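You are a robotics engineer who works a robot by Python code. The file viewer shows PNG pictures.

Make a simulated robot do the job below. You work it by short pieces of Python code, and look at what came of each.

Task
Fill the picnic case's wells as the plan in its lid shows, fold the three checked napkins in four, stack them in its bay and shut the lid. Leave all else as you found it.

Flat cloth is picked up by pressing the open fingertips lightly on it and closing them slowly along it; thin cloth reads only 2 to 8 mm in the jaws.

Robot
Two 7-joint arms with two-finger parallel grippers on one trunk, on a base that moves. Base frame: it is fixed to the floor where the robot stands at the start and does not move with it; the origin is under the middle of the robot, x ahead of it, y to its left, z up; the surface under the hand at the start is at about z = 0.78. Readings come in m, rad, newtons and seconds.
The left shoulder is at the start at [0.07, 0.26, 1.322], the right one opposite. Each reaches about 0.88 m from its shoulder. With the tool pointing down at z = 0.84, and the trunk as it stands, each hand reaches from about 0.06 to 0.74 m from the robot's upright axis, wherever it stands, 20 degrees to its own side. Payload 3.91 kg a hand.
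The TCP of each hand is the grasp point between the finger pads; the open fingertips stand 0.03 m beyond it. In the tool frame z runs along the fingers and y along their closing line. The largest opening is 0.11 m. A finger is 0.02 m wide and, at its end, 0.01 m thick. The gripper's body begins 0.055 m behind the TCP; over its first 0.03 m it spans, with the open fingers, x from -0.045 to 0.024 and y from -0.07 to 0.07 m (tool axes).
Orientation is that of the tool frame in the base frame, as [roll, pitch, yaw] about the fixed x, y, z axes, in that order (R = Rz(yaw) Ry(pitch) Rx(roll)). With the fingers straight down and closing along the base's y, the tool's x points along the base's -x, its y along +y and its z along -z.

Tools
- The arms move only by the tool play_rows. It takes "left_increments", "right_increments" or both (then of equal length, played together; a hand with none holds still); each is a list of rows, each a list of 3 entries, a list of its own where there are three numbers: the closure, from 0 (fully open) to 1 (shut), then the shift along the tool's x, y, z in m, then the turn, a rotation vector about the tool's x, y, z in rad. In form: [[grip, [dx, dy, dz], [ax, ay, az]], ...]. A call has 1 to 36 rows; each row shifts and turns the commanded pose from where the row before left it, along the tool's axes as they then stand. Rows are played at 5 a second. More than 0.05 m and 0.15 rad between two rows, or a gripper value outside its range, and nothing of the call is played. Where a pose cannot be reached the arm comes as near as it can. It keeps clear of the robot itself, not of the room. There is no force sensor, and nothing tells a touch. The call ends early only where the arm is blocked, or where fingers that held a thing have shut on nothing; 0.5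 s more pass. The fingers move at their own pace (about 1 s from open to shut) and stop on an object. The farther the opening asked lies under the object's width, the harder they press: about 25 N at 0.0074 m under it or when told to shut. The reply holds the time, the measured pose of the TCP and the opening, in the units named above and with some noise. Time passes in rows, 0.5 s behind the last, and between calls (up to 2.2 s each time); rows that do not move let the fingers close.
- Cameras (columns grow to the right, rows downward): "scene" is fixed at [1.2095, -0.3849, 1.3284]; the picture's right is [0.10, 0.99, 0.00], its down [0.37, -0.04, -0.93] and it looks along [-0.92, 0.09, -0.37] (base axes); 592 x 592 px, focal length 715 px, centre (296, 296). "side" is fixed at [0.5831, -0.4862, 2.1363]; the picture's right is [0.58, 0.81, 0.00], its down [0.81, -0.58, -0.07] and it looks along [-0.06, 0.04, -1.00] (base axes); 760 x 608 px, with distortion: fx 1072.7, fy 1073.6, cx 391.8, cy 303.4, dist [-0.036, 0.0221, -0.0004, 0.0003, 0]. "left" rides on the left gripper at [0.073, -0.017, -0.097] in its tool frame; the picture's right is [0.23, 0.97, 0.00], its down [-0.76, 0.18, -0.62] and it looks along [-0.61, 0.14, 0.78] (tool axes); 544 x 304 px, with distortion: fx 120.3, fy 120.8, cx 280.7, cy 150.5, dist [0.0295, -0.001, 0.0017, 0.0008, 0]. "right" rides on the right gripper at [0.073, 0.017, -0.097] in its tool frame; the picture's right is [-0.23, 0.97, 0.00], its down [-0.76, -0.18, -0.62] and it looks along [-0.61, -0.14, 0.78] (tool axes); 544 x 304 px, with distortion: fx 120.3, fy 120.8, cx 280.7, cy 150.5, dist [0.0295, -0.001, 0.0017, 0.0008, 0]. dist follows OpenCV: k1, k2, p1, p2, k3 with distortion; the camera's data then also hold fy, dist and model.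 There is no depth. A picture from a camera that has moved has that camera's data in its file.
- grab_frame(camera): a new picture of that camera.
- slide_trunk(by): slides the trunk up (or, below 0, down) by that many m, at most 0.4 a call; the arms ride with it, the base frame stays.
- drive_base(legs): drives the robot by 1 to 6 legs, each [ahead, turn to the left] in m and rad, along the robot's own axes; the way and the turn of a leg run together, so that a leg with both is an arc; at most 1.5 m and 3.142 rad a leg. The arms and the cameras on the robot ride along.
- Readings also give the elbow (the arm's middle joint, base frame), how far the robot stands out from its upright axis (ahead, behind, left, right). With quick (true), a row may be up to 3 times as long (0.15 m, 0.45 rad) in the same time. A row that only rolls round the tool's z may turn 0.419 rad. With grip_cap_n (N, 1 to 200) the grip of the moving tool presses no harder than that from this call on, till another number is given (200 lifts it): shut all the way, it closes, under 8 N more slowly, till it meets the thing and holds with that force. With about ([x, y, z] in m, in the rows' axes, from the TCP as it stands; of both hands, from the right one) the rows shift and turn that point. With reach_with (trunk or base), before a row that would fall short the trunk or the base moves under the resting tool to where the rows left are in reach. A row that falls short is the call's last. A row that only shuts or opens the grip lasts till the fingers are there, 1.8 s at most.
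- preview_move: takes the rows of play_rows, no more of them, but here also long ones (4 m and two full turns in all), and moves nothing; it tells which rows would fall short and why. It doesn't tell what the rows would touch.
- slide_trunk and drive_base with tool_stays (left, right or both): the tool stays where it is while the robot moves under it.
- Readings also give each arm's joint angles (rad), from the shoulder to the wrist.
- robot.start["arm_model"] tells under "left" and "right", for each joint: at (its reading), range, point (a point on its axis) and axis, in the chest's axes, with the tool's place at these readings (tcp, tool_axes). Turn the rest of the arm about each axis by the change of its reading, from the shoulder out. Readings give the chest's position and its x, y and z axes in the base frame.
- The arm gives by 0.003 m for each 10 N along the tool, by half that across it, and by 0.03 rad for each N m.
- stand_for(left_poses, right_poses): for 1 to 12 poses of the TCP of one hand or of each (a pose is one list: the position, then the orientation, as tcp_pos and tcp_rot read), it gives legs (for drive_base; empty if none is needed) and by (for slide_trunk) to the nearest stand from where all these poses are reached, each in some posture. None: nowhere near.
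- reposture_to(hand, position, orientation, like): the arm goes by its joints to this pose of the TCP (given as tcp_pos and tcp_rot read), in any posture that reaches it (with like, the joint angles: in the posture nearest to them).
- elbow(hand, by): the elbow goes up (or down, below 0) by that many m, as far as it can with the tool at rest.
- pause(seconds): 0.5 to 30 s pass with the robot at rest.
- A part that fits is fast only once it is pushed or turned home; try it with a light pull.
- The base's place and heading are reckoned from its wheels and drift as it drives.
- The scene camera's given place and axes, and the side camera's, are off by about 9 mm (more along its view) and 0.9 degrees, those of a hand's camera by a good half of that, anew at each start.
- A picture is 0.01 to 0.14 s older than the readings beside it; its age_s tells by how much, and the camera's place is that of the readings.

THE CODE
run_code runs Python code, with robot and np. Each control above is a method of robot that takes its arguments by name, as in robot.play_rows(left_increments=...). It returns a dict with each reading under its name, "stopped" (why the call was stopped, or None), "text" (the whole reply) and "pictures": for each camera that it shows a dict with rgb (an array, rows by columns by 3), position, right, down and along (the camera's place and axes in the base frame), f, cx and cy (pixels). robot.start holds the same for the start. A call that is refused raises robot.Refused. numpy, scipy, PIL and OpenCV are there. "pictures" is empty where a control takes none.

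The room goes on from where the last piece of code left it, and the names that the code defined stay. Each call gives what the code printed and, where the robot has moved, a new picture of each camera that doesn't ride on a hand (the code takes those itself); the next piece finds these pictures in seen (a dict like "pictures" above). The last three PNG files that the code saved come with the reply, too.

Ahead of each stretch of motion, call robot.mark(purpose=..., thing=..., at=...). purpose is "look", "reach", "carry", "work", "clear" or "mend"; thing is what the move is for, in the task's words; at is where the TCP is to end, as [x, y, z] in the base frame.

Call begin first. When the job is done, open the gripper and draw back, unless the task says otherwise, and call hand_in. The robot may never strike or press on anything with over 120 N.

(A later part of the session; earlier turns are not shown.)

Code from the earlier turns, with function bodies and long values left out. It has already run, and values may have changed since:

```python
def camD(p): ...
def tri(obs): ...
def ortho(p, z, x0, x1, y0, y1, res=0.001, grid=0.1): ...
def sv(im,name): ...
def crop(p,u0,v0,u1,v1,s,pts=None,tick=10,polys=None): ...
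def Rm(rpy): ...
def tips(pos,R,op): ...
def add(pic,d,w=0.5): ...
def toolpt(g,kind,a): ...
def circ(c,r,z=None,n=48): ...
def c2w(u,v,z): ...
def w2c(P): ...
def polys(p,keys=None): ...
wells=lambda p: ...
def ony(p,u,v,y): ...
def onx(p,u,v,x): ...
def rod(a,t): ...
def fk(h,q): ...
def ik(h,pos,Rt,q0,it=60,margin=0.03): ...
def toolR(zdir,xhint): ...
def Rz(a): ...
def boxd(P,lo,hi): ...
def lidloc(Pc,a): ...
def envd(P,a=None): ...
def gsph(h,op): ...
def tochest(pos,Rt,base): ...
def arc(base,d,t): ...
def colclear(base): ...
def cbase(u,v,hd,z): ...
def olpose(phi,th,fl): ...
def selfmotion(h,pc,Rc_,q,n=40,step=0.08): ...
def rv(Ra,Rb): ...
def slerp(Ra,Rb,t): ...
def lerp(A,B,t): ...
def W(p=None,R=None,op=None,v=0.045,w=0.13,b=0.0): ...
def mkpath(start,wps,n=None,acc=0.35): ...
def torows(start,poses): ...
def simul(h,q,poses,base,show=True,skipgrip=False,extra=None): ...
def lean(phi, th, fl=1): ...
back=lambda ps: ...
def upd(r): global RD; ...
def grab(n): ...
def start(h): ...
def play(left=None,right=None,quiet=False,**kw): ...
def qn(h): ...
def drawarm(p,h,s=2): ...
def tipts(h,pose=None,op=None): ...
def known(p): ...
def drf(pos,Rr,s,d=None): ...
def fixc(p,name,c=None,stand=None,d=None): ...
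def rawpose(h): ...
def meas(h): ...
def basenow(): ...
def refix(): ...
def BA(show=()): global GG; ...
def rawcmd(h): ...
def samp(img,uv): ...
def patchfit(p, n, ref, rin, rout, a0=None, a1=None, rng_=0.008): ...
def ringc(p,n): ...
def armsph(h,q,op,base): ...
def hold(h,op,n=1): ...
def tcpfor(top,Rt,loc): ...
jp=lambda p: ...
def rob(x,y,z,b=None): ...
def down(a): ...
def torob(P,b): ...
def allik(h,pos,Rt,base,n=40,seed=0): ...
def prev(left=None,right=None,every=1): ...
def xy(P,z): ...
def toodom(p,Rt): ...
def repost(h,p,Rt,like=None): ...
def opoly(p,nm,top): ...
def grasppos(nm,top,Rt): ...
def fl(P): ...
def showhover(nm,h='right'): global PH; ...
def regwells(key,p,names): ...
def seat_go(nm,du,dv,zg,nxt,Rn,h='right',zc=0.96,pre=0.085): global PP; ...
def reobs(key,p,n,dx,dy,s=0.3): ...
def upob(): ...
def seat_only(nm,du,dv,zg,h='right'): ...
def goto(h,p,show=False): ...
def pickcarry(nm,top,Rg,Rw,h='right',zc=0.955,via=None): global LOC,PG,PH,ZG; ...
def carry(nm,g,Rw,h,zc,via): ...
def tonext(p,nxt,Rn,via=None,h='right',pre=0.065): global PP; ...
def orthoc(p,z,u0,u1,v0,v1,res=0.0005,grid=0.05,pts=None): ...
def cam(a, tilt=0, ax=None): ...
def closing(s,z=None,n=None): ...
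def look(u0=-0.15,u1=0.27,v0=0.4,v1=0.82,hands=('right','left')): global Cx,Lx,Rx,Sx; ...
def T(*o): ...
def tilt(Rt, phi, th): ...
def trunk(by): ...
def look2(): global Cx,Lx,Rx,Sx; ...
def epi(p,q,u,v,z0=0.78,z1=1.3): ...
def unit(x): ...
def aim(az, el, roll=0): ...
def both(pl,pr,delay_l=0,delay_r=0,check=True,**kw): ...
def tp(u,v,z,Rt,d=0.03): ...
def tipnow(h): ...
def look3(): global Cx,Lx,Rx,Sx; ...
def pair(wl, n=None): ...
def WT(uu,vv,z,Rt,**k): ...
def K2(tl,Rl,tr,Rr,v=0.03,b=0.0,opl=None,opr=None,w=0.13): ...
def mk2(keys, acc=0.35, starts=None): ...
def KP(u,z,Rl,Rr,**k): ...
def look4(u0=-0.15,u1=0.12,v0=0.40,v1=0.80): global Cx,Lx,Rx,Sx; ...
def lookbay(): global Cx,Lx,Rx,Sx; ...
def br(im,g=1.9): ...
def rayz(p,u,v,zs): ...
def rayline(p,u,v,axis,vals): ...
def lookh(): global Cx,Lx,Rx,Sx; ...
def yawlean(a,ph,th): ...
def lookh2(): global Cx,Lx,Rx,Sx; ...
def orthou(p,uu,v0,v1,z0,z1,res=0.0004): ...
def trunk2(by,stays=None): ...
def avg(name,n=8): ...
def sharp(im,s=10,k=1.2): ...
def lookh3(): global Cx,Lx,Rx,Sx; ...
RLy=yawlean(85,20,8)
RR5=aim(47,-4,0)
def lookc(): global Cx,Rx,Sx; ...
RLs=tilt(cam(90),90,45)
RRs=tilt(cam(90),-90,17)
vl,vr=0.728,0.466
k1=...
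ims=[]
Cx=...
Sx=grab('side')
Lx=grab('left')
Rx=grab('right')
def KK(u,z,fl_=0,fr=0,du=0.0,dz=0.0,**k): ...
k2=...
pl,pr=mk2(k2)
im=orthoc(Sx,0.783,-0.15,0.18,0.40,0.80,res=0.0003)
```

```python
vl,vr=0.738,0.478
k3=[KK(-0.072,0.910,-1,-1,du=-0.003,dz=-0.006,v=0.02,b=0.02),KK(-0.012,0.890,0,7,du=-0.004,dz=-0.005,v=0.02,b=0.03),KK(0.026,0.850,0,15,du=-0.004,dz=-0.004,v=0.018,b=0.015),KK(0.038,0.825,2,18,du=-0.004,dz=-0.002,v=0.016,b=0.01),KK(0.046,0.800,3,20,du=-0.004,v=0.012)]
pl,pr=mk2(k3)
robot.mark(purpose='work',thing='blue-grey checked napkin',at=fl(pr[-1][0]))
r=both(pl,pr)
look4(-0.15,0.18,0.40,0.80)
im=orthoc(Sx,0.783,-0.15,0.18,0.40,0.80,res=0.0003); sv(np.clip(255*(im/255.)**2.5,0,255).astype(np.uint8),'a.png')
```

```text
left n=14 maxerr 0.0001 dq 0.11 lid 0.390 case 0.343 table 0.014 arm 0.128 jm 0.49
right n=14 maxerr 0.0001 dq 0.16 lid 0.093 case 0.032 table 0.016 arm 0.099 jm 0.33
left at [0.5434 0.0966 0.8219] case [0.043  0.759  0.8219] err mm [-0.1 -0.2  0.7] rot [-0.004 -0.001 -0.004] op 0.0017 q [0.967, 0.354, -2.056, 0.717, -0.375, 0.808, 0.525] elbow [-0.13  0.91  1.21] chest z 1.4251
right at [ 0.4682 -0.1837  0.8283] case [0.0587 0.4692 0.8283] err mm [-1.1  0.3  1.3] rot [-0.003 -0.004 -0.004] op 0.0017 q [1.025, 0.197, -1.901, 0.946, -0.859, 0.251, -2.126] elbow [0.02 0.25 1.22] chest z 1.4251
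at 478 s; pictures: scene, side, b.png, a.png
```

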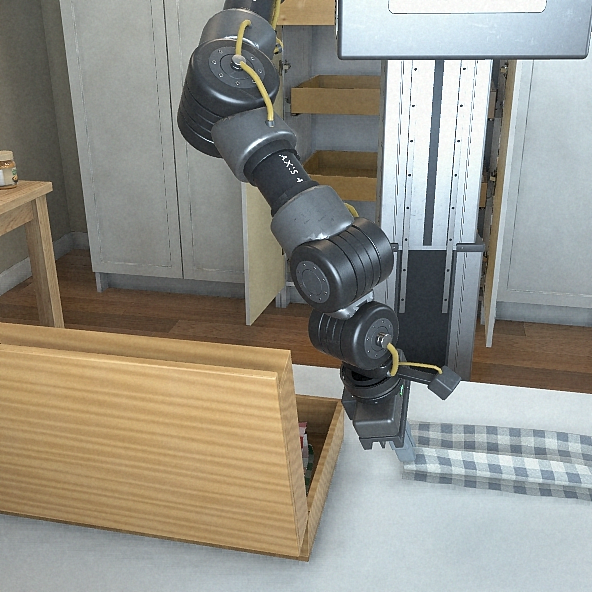

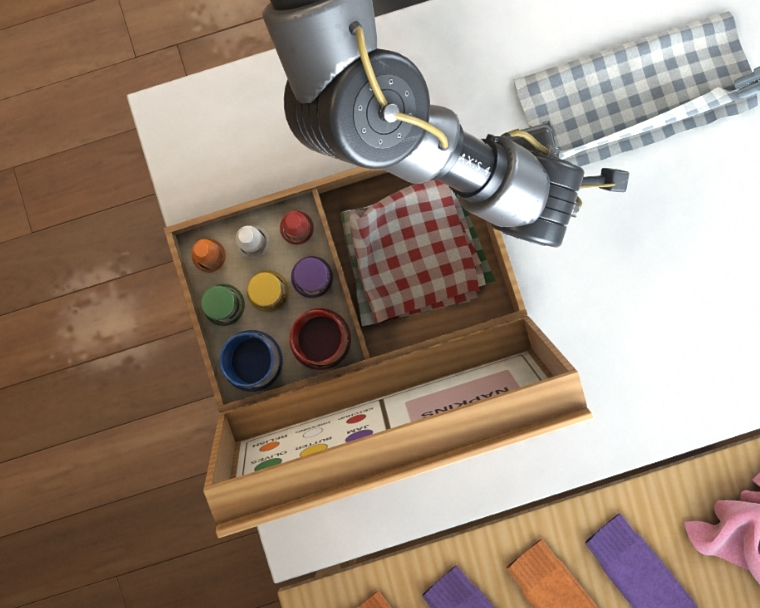

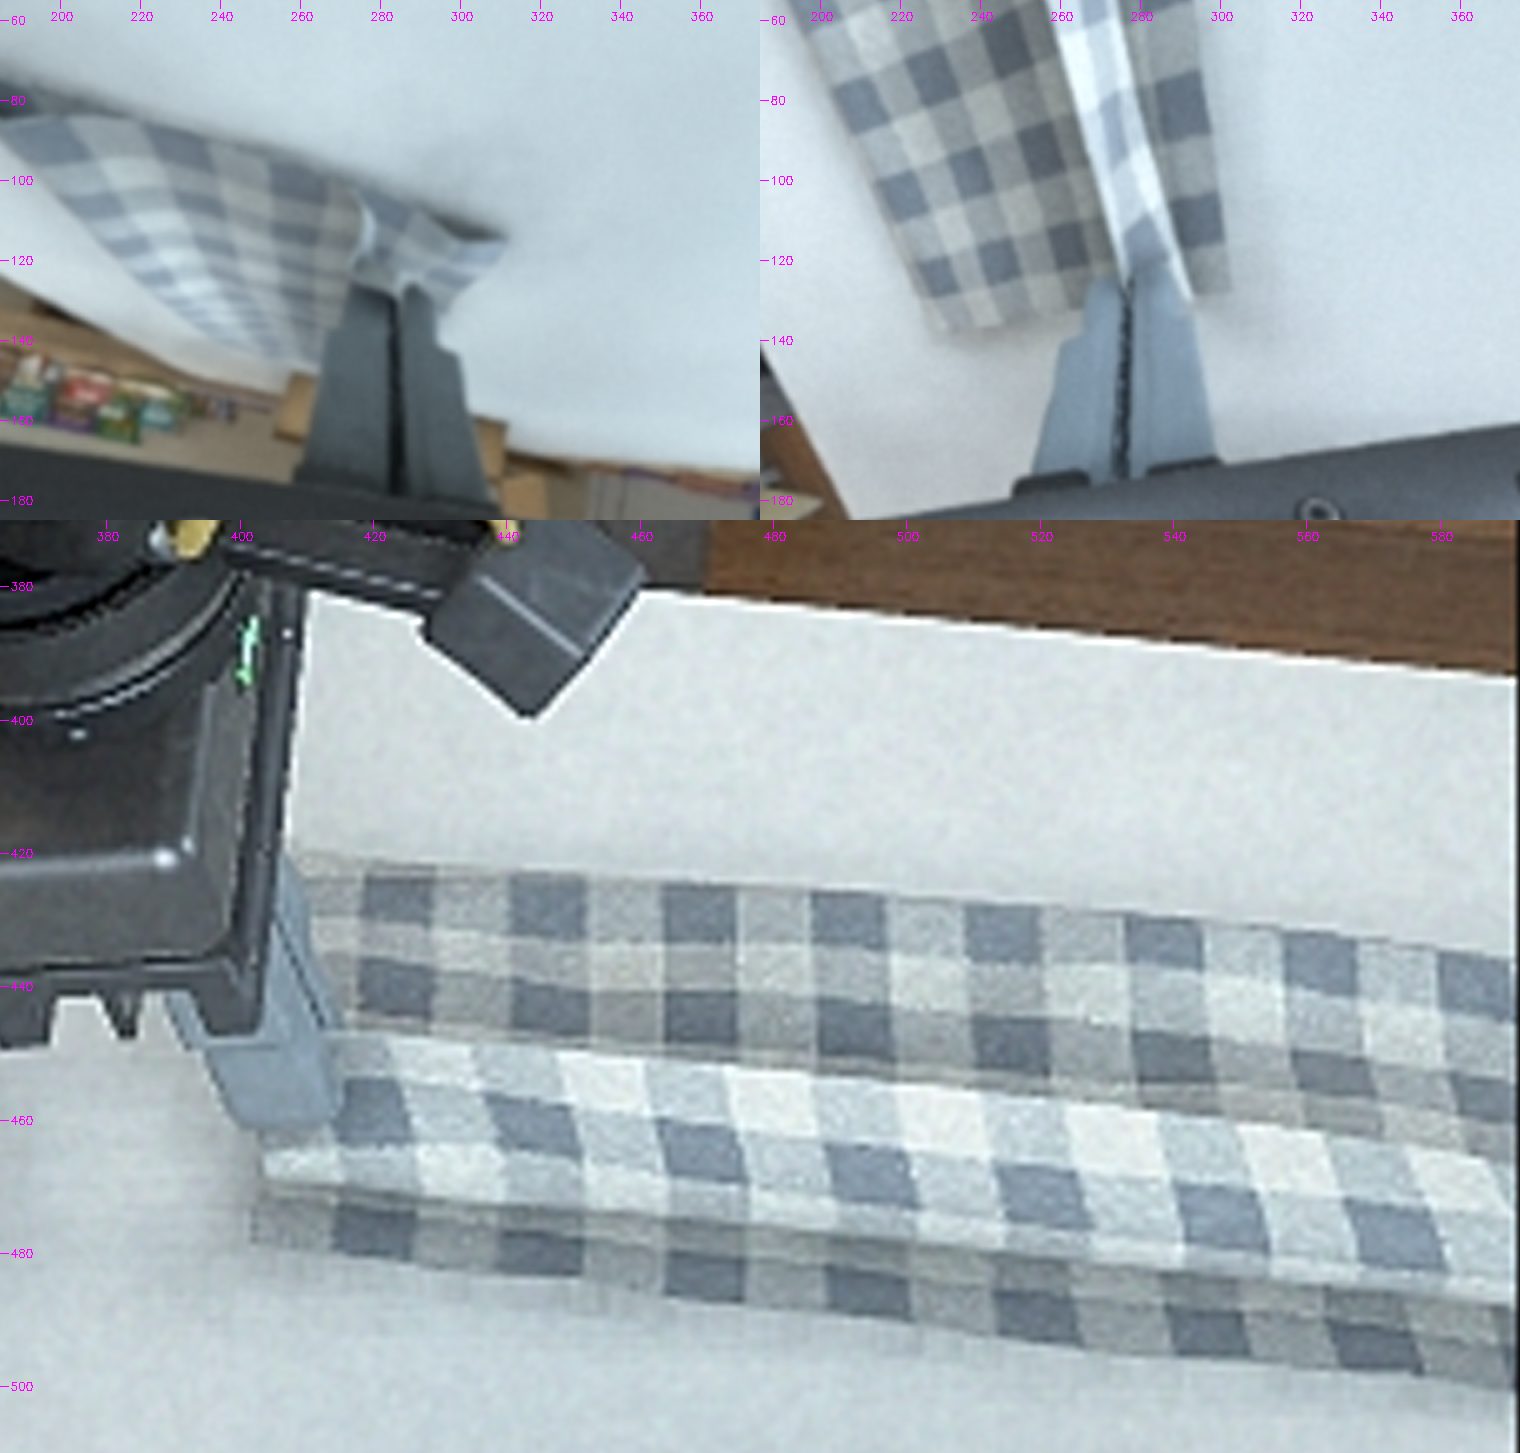

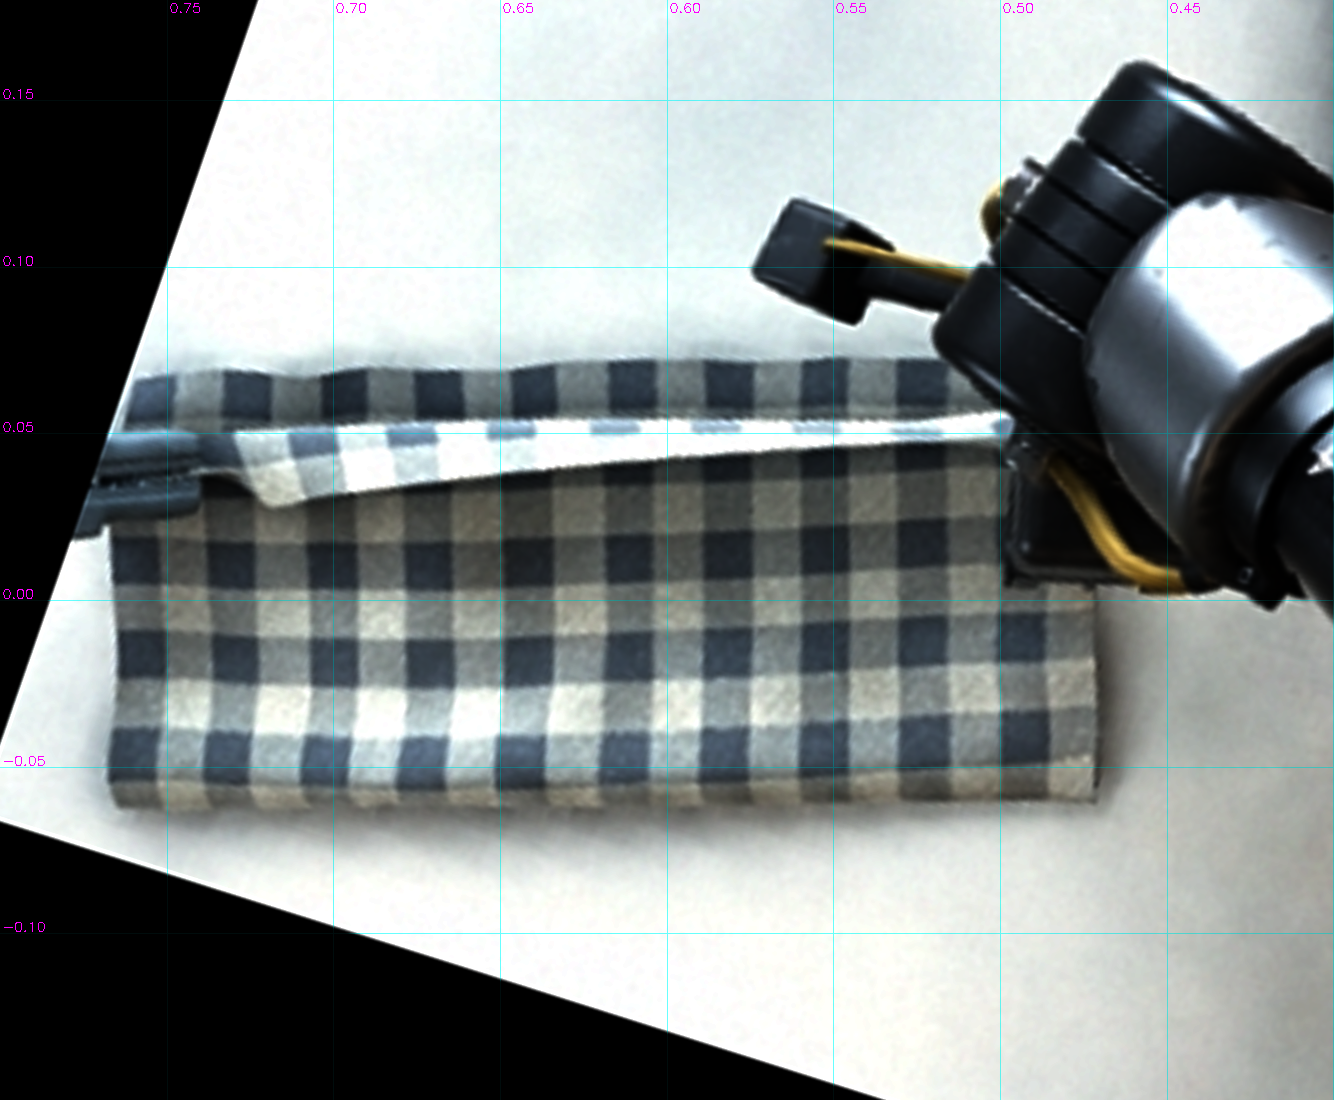

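```python
pl,pr=mk2([KK(0.066,0.798,5,22,du=-0.001,v=0.009)])
pl+=[(pl[-1][0],pl[-1][1],0.014)]; pr+=[(pr[-1][0],pr[-1][1],0.014)]
ks=[K2((0.086,vl+0.004,0.803),tilt(RLs,0,1),(0.084,vr,0.803),tilt(RRs,0,22),v=0.008,opl=0.028,opr=0.028,b=0.004),
    K2((0.096,vl+0.02,0.835),tilt(RLs,0,-2),(0.092,vr+0.004,0.835),tilt(RRs,0,16),v=0.02,opl=0.03,opr=0.03)]
a,b=mk2(ks,starts=dict(left=pl[-1],right=pr[-1])); pl+=a; pr+=b
pl=pl+mkpath(pl[-1],[WT(0.07,0.80,0.92,RLs,op=0.05,v=0.03)])
pr=pr+mkpath(pr[-1],[WT(0.068,0.515,0.865,tilt(cam(60),-90,8),op=0.045,v=0.035,b=0.03),W(c2w(0.014,0.615,0.855),cam(2),op=0.07,v=0.03)])
robot.mark(purpose='reach',thing='blue-grey checked napkin',at=fl(pr[-1][0]))
r=both(pl,pr)
look4(-0.15,0.18,0.40,0.80)
im=orthoc(Sx,0.783,-0.15,0.18,0.40,0.80,res=0.0003); sv(np.clip(255*(im/255.)**2.5,0,255).astype(np.uint8),'a.png')
im=orthoc(Rx,0.784,-0.08,0.11,0.45,0.78,res=0.00025,grid=0.01); sv(np.clip(255*(im/255.)**1.8,0,255).astype(np.uint8),'c.png')
```

```text
left n=24 maxerr 0.0002 dq 0.16 lid 0.372 case 0.343 table 0.011 arm 0.126 jm 0.26
right n=24 maxerr 0.0002 dq 0.18 lid 0.064 case 0.029 table 0.011 arm 0.067 jm 0.20
left at [0.5885 0.1469 0.9424] case [0.0703 0.8208 0.9424] err mm [ 0.1 -0.5  1.2] rot [ 0.001  0.005 -0.003] op 0.0508 q [1.213, 0.597, -1.997, 1.07, -0.546, 0.738, 0.489] elbow [-0.13  0.99  1.3 ] chest z 1.4251
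right at [ 0.4701 -0.0311  0.8563] case [0.0131 0.6148 0.8563] err mm [-0.9  0.1  1.3] rot [ 0.    -0.002 -0.002] op 0.0708 q [0.918, -0.201, -1.574, 0.815, -1.187, -0.539, -0.504] elbow [-0.03  0.4   1.2 ] chest z 1.4251
at 483 s; pictures: scene, side, b.png, a.png, c.png
```

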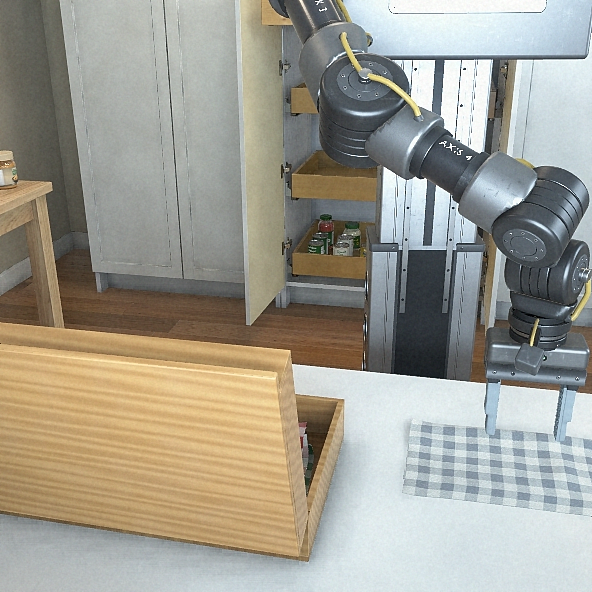

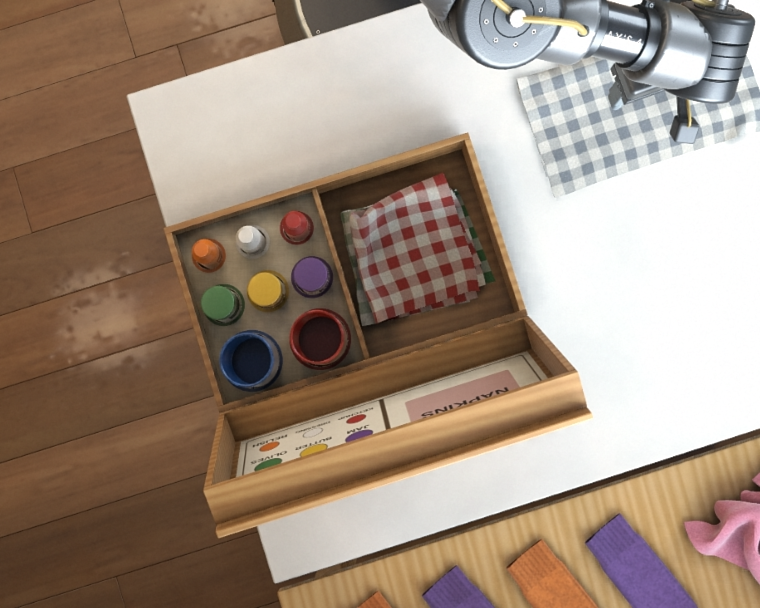

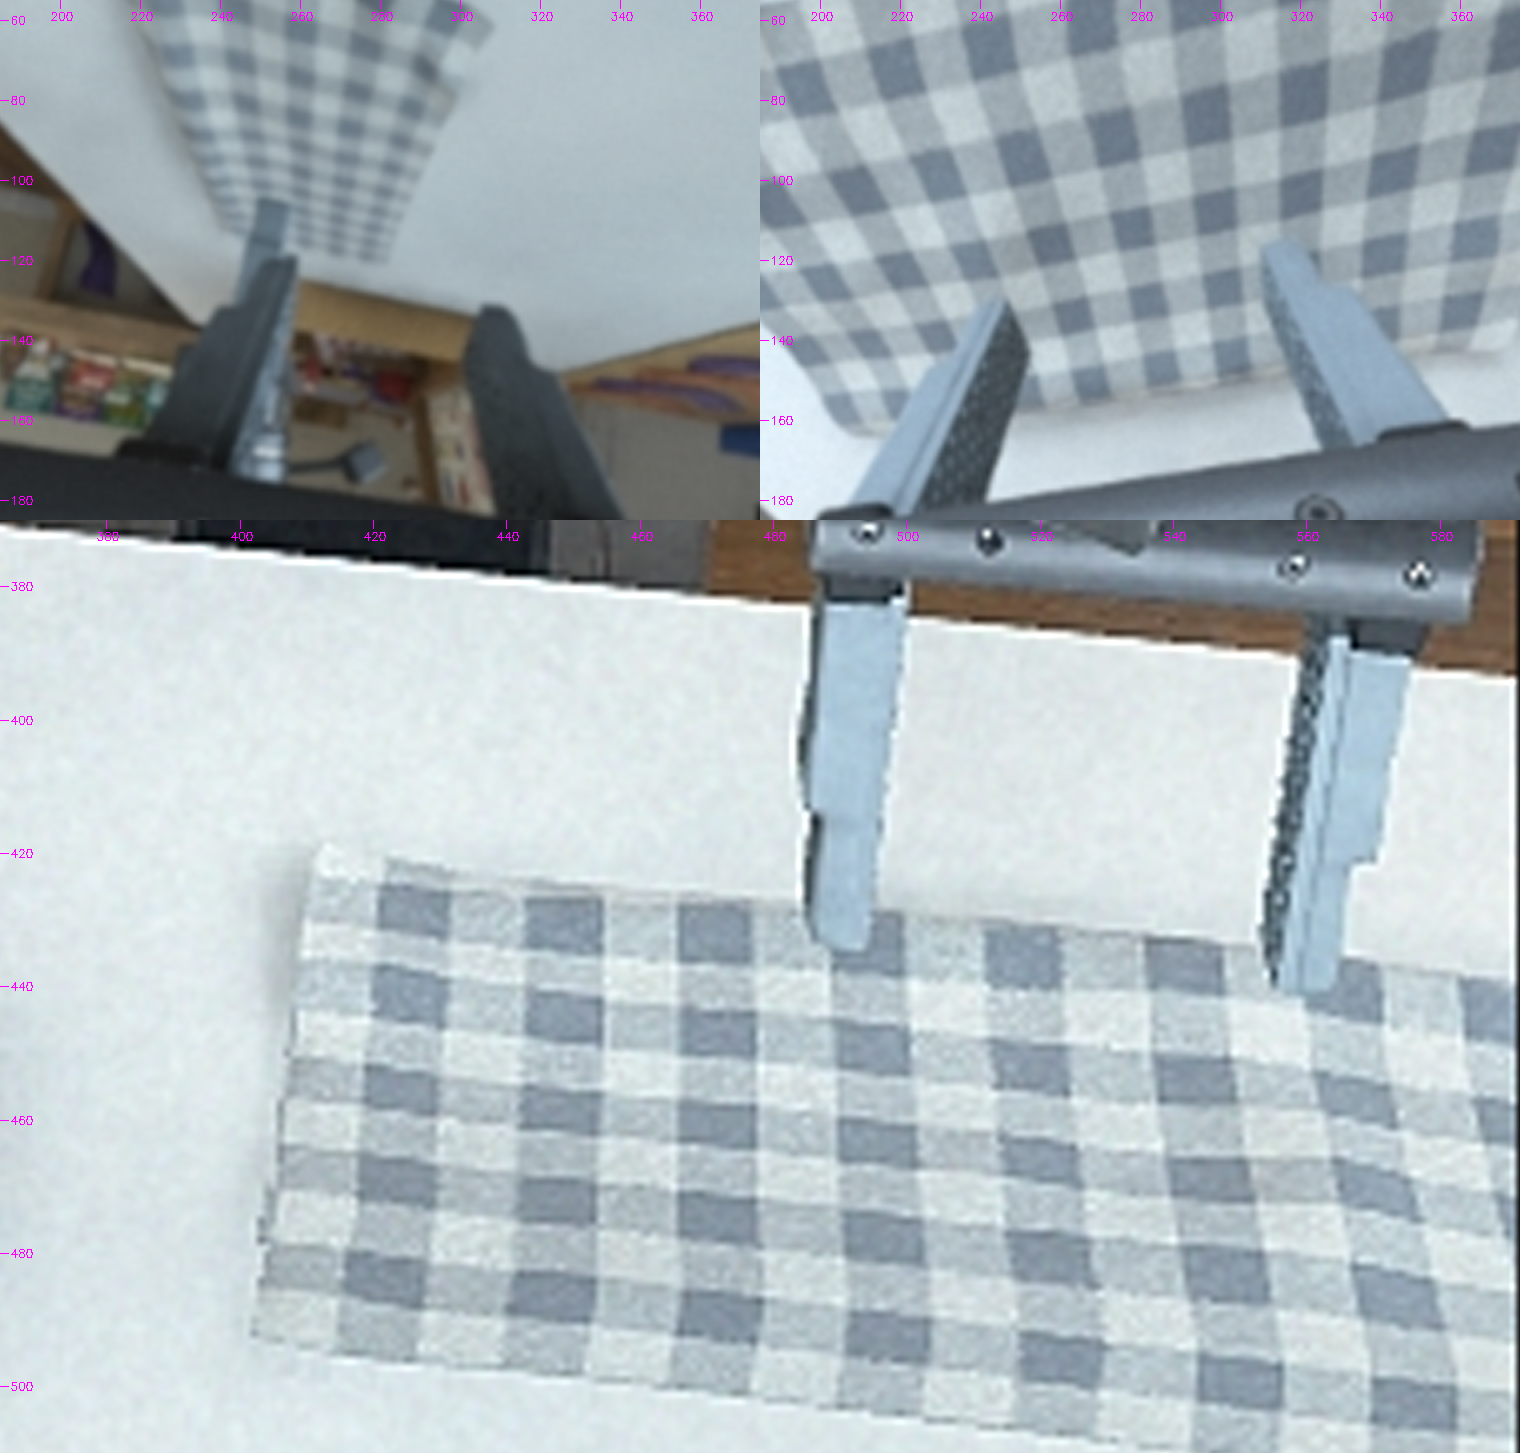

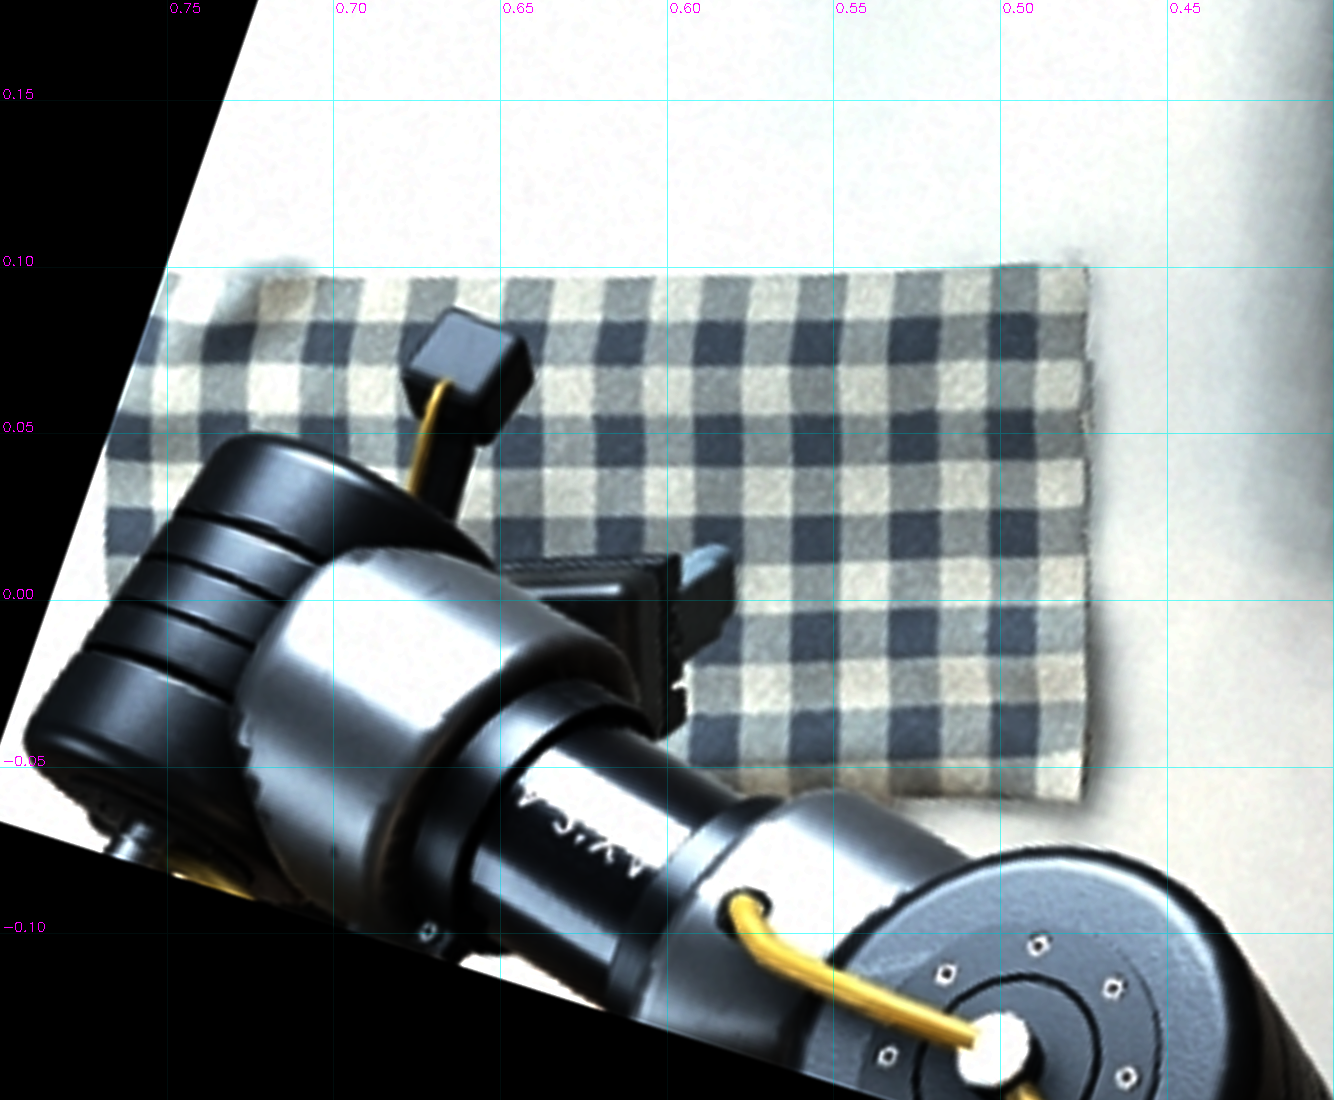

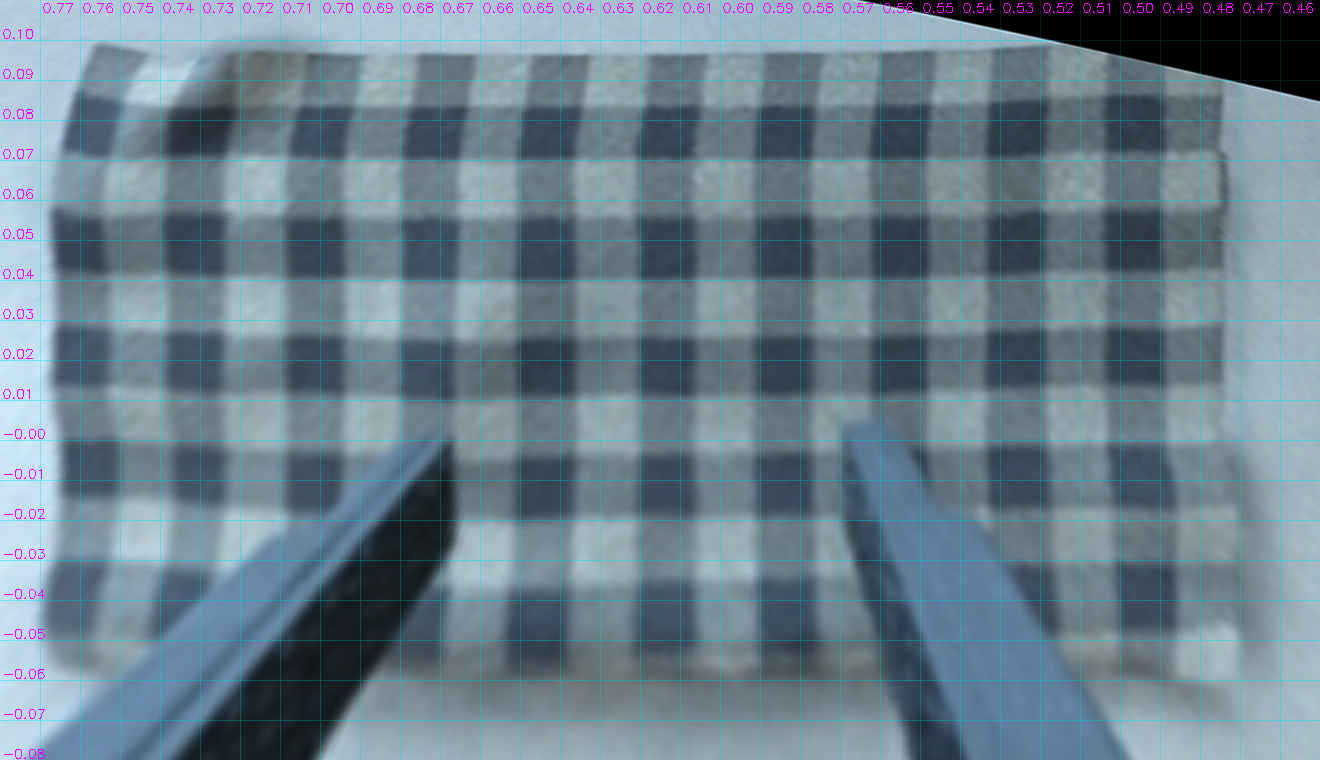

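```python
import inspect, linecache
look4(-0.10,0.14,0.44,0.80)
sv(crop(Rx,170,40,390,215,6,tick=10),'c.png')
print(w2c(meas('right')[0]),meas('right')[2])
```

```text
[0.01310397 0.61480069 0.8563    ] 0.0708
at 483 s; pictures: a.png, b.png, c.png
```

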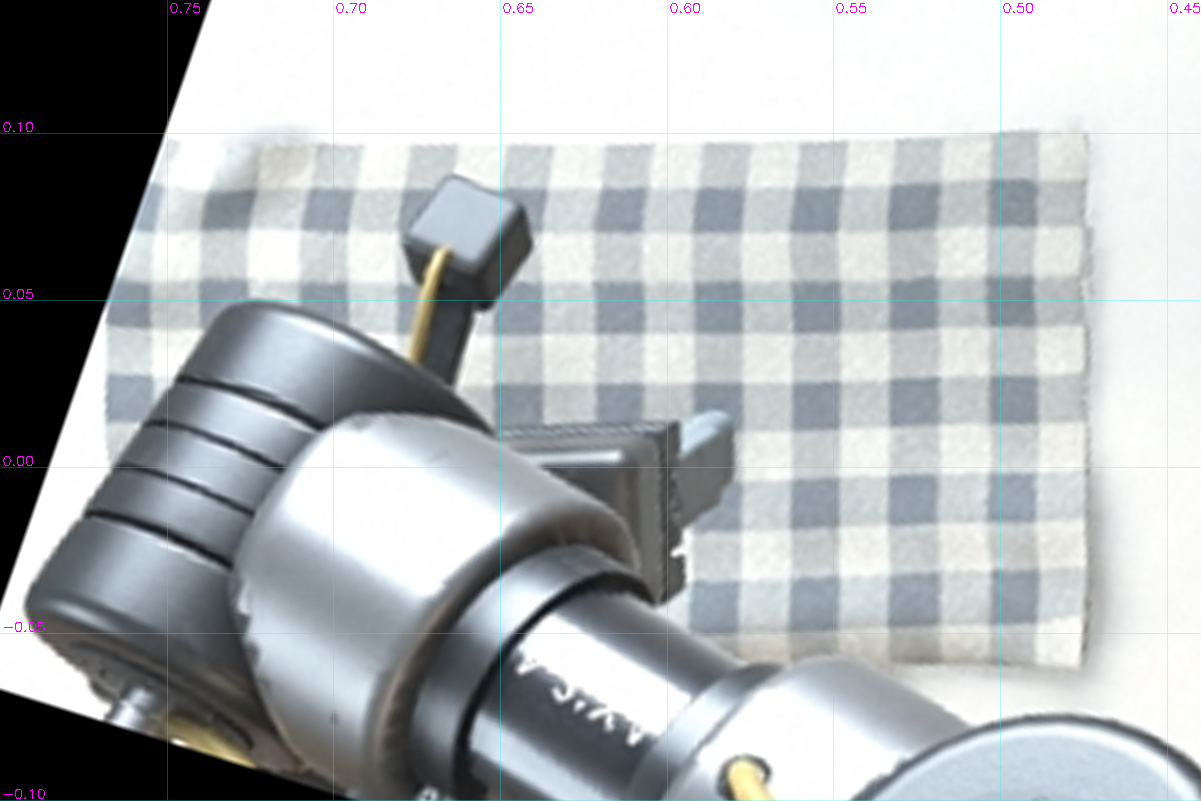

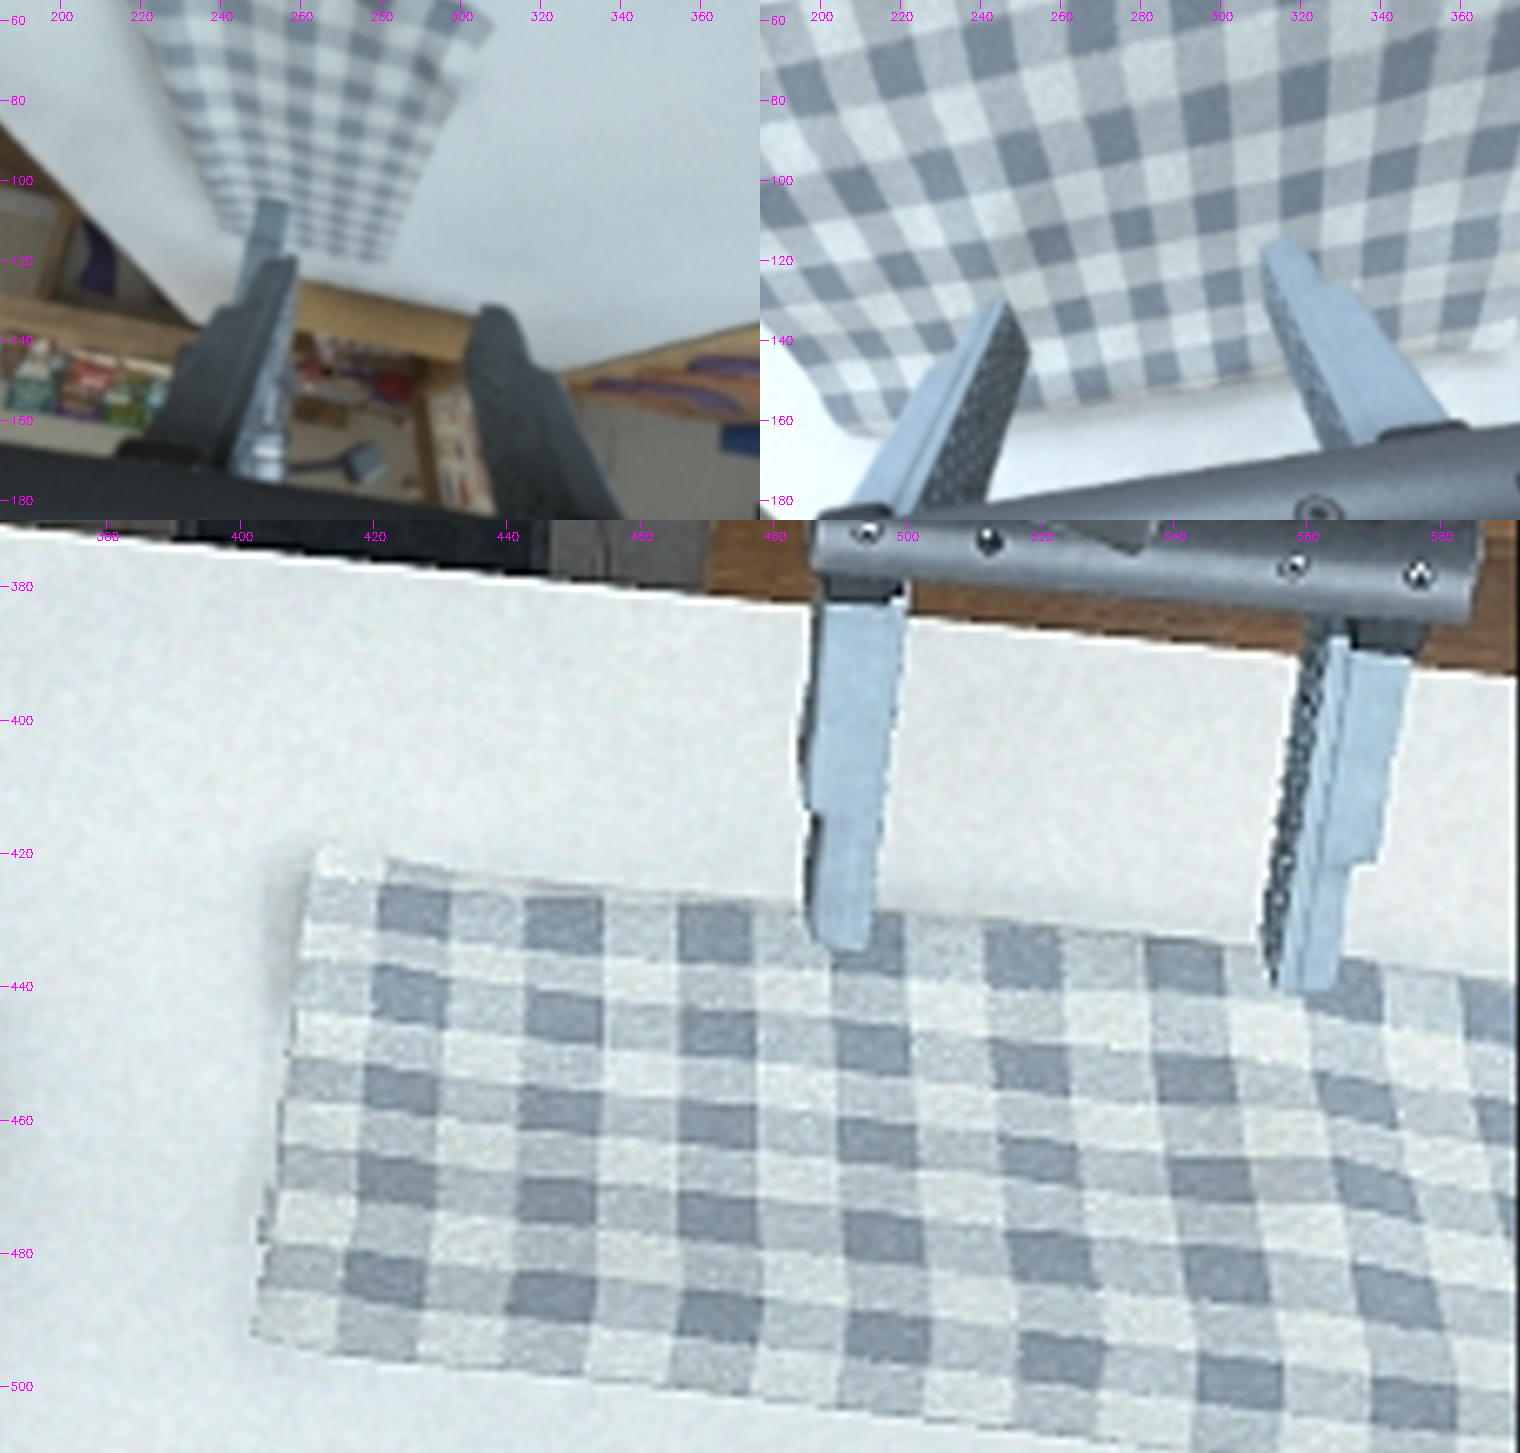

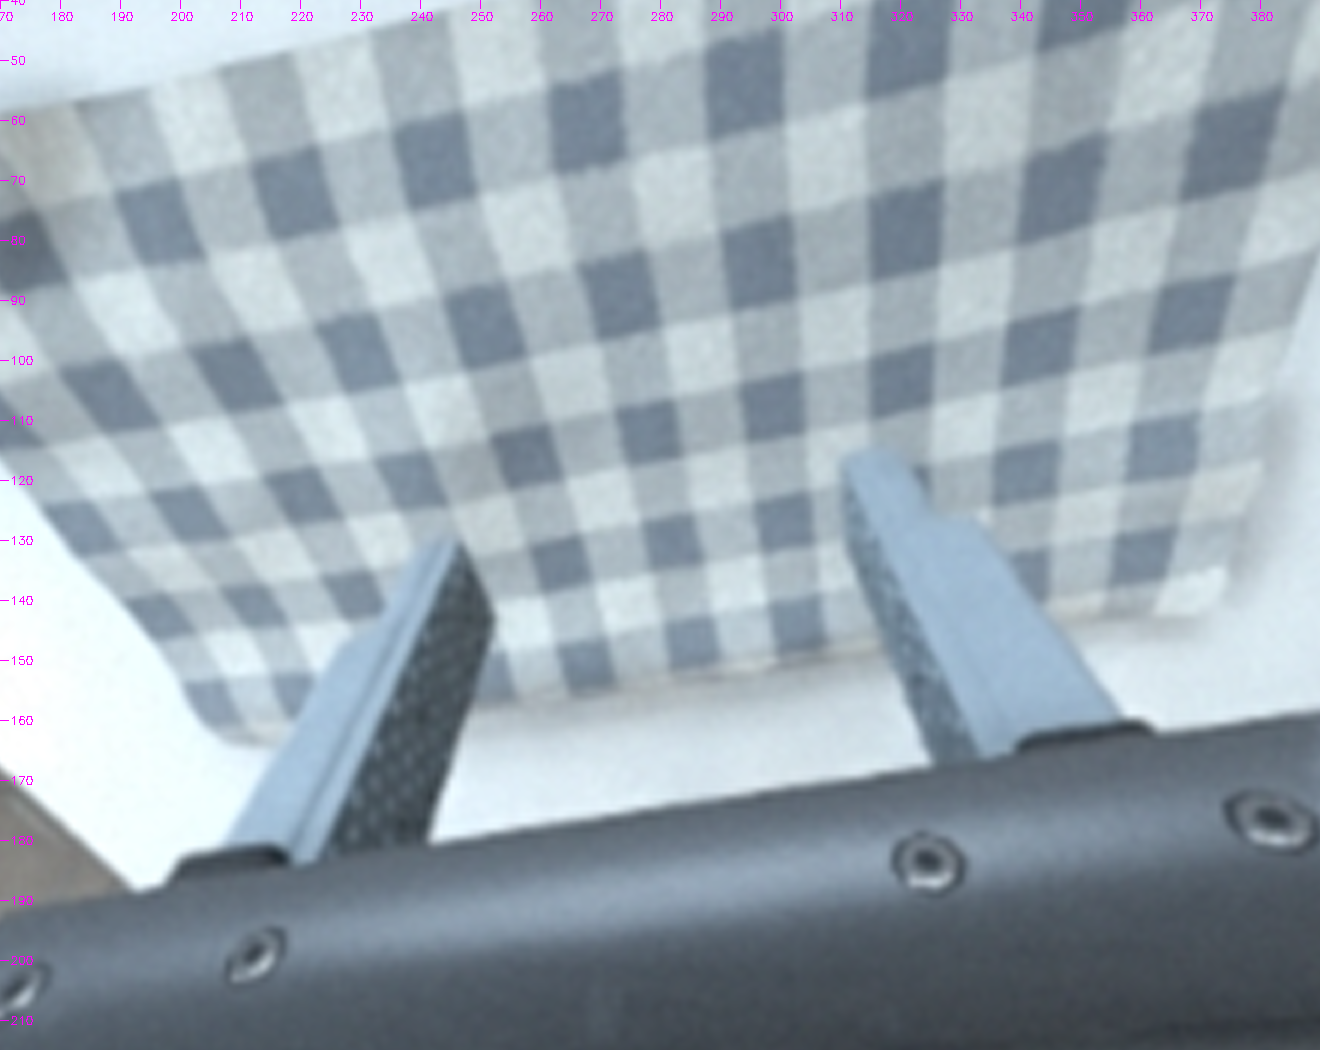

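```python
Rp=cam(0.5)
P=c2w(0.016,0.6195,0.8063)
p=mkpath(start('right'),[W(c2w(0.016,0.6195,0.825),Rp,op=0.072,v=0.02,b=0.004),W(P,Rp,op=0.072,v=0.006)])
p+=[(P,Rp,0.072)]+[(P,Rp,o) for o in np.arange(0.066,0.0149,-0.0057)]+[(P,Rp,0.0),(P,Rp,0.0)]
robot.mark(purpose='reach',thing='blue-grey checked napkin',at=fl(P))
r=goto('right',p)
look4(-0.12,0.14,0.44,0.80)
sv(crop(Rx,200,60,360,190,8,tick=10),'c.png')
```

```text
right n=17 maxerr 0.0002 dq 0.12 lid 0.240 case 0.162 table -0.005 arm 0.166 jm 0.08
right at [ 0.4735 -0.0263  0.8115] case [0.0148 0.6204 0.8115] err mm [-0.8  1.2  5.2] rot [ 0.006  0.003 -0.004] op 0.0029 q [0.66, -0.23, -1.018, 0.632, -0.887, -0.99, -1.192] elbow [-0.09  0.39  1.15] chest z 1.4253
at 495 s; pictures: scene, side, a.png, b.png, c.png
```

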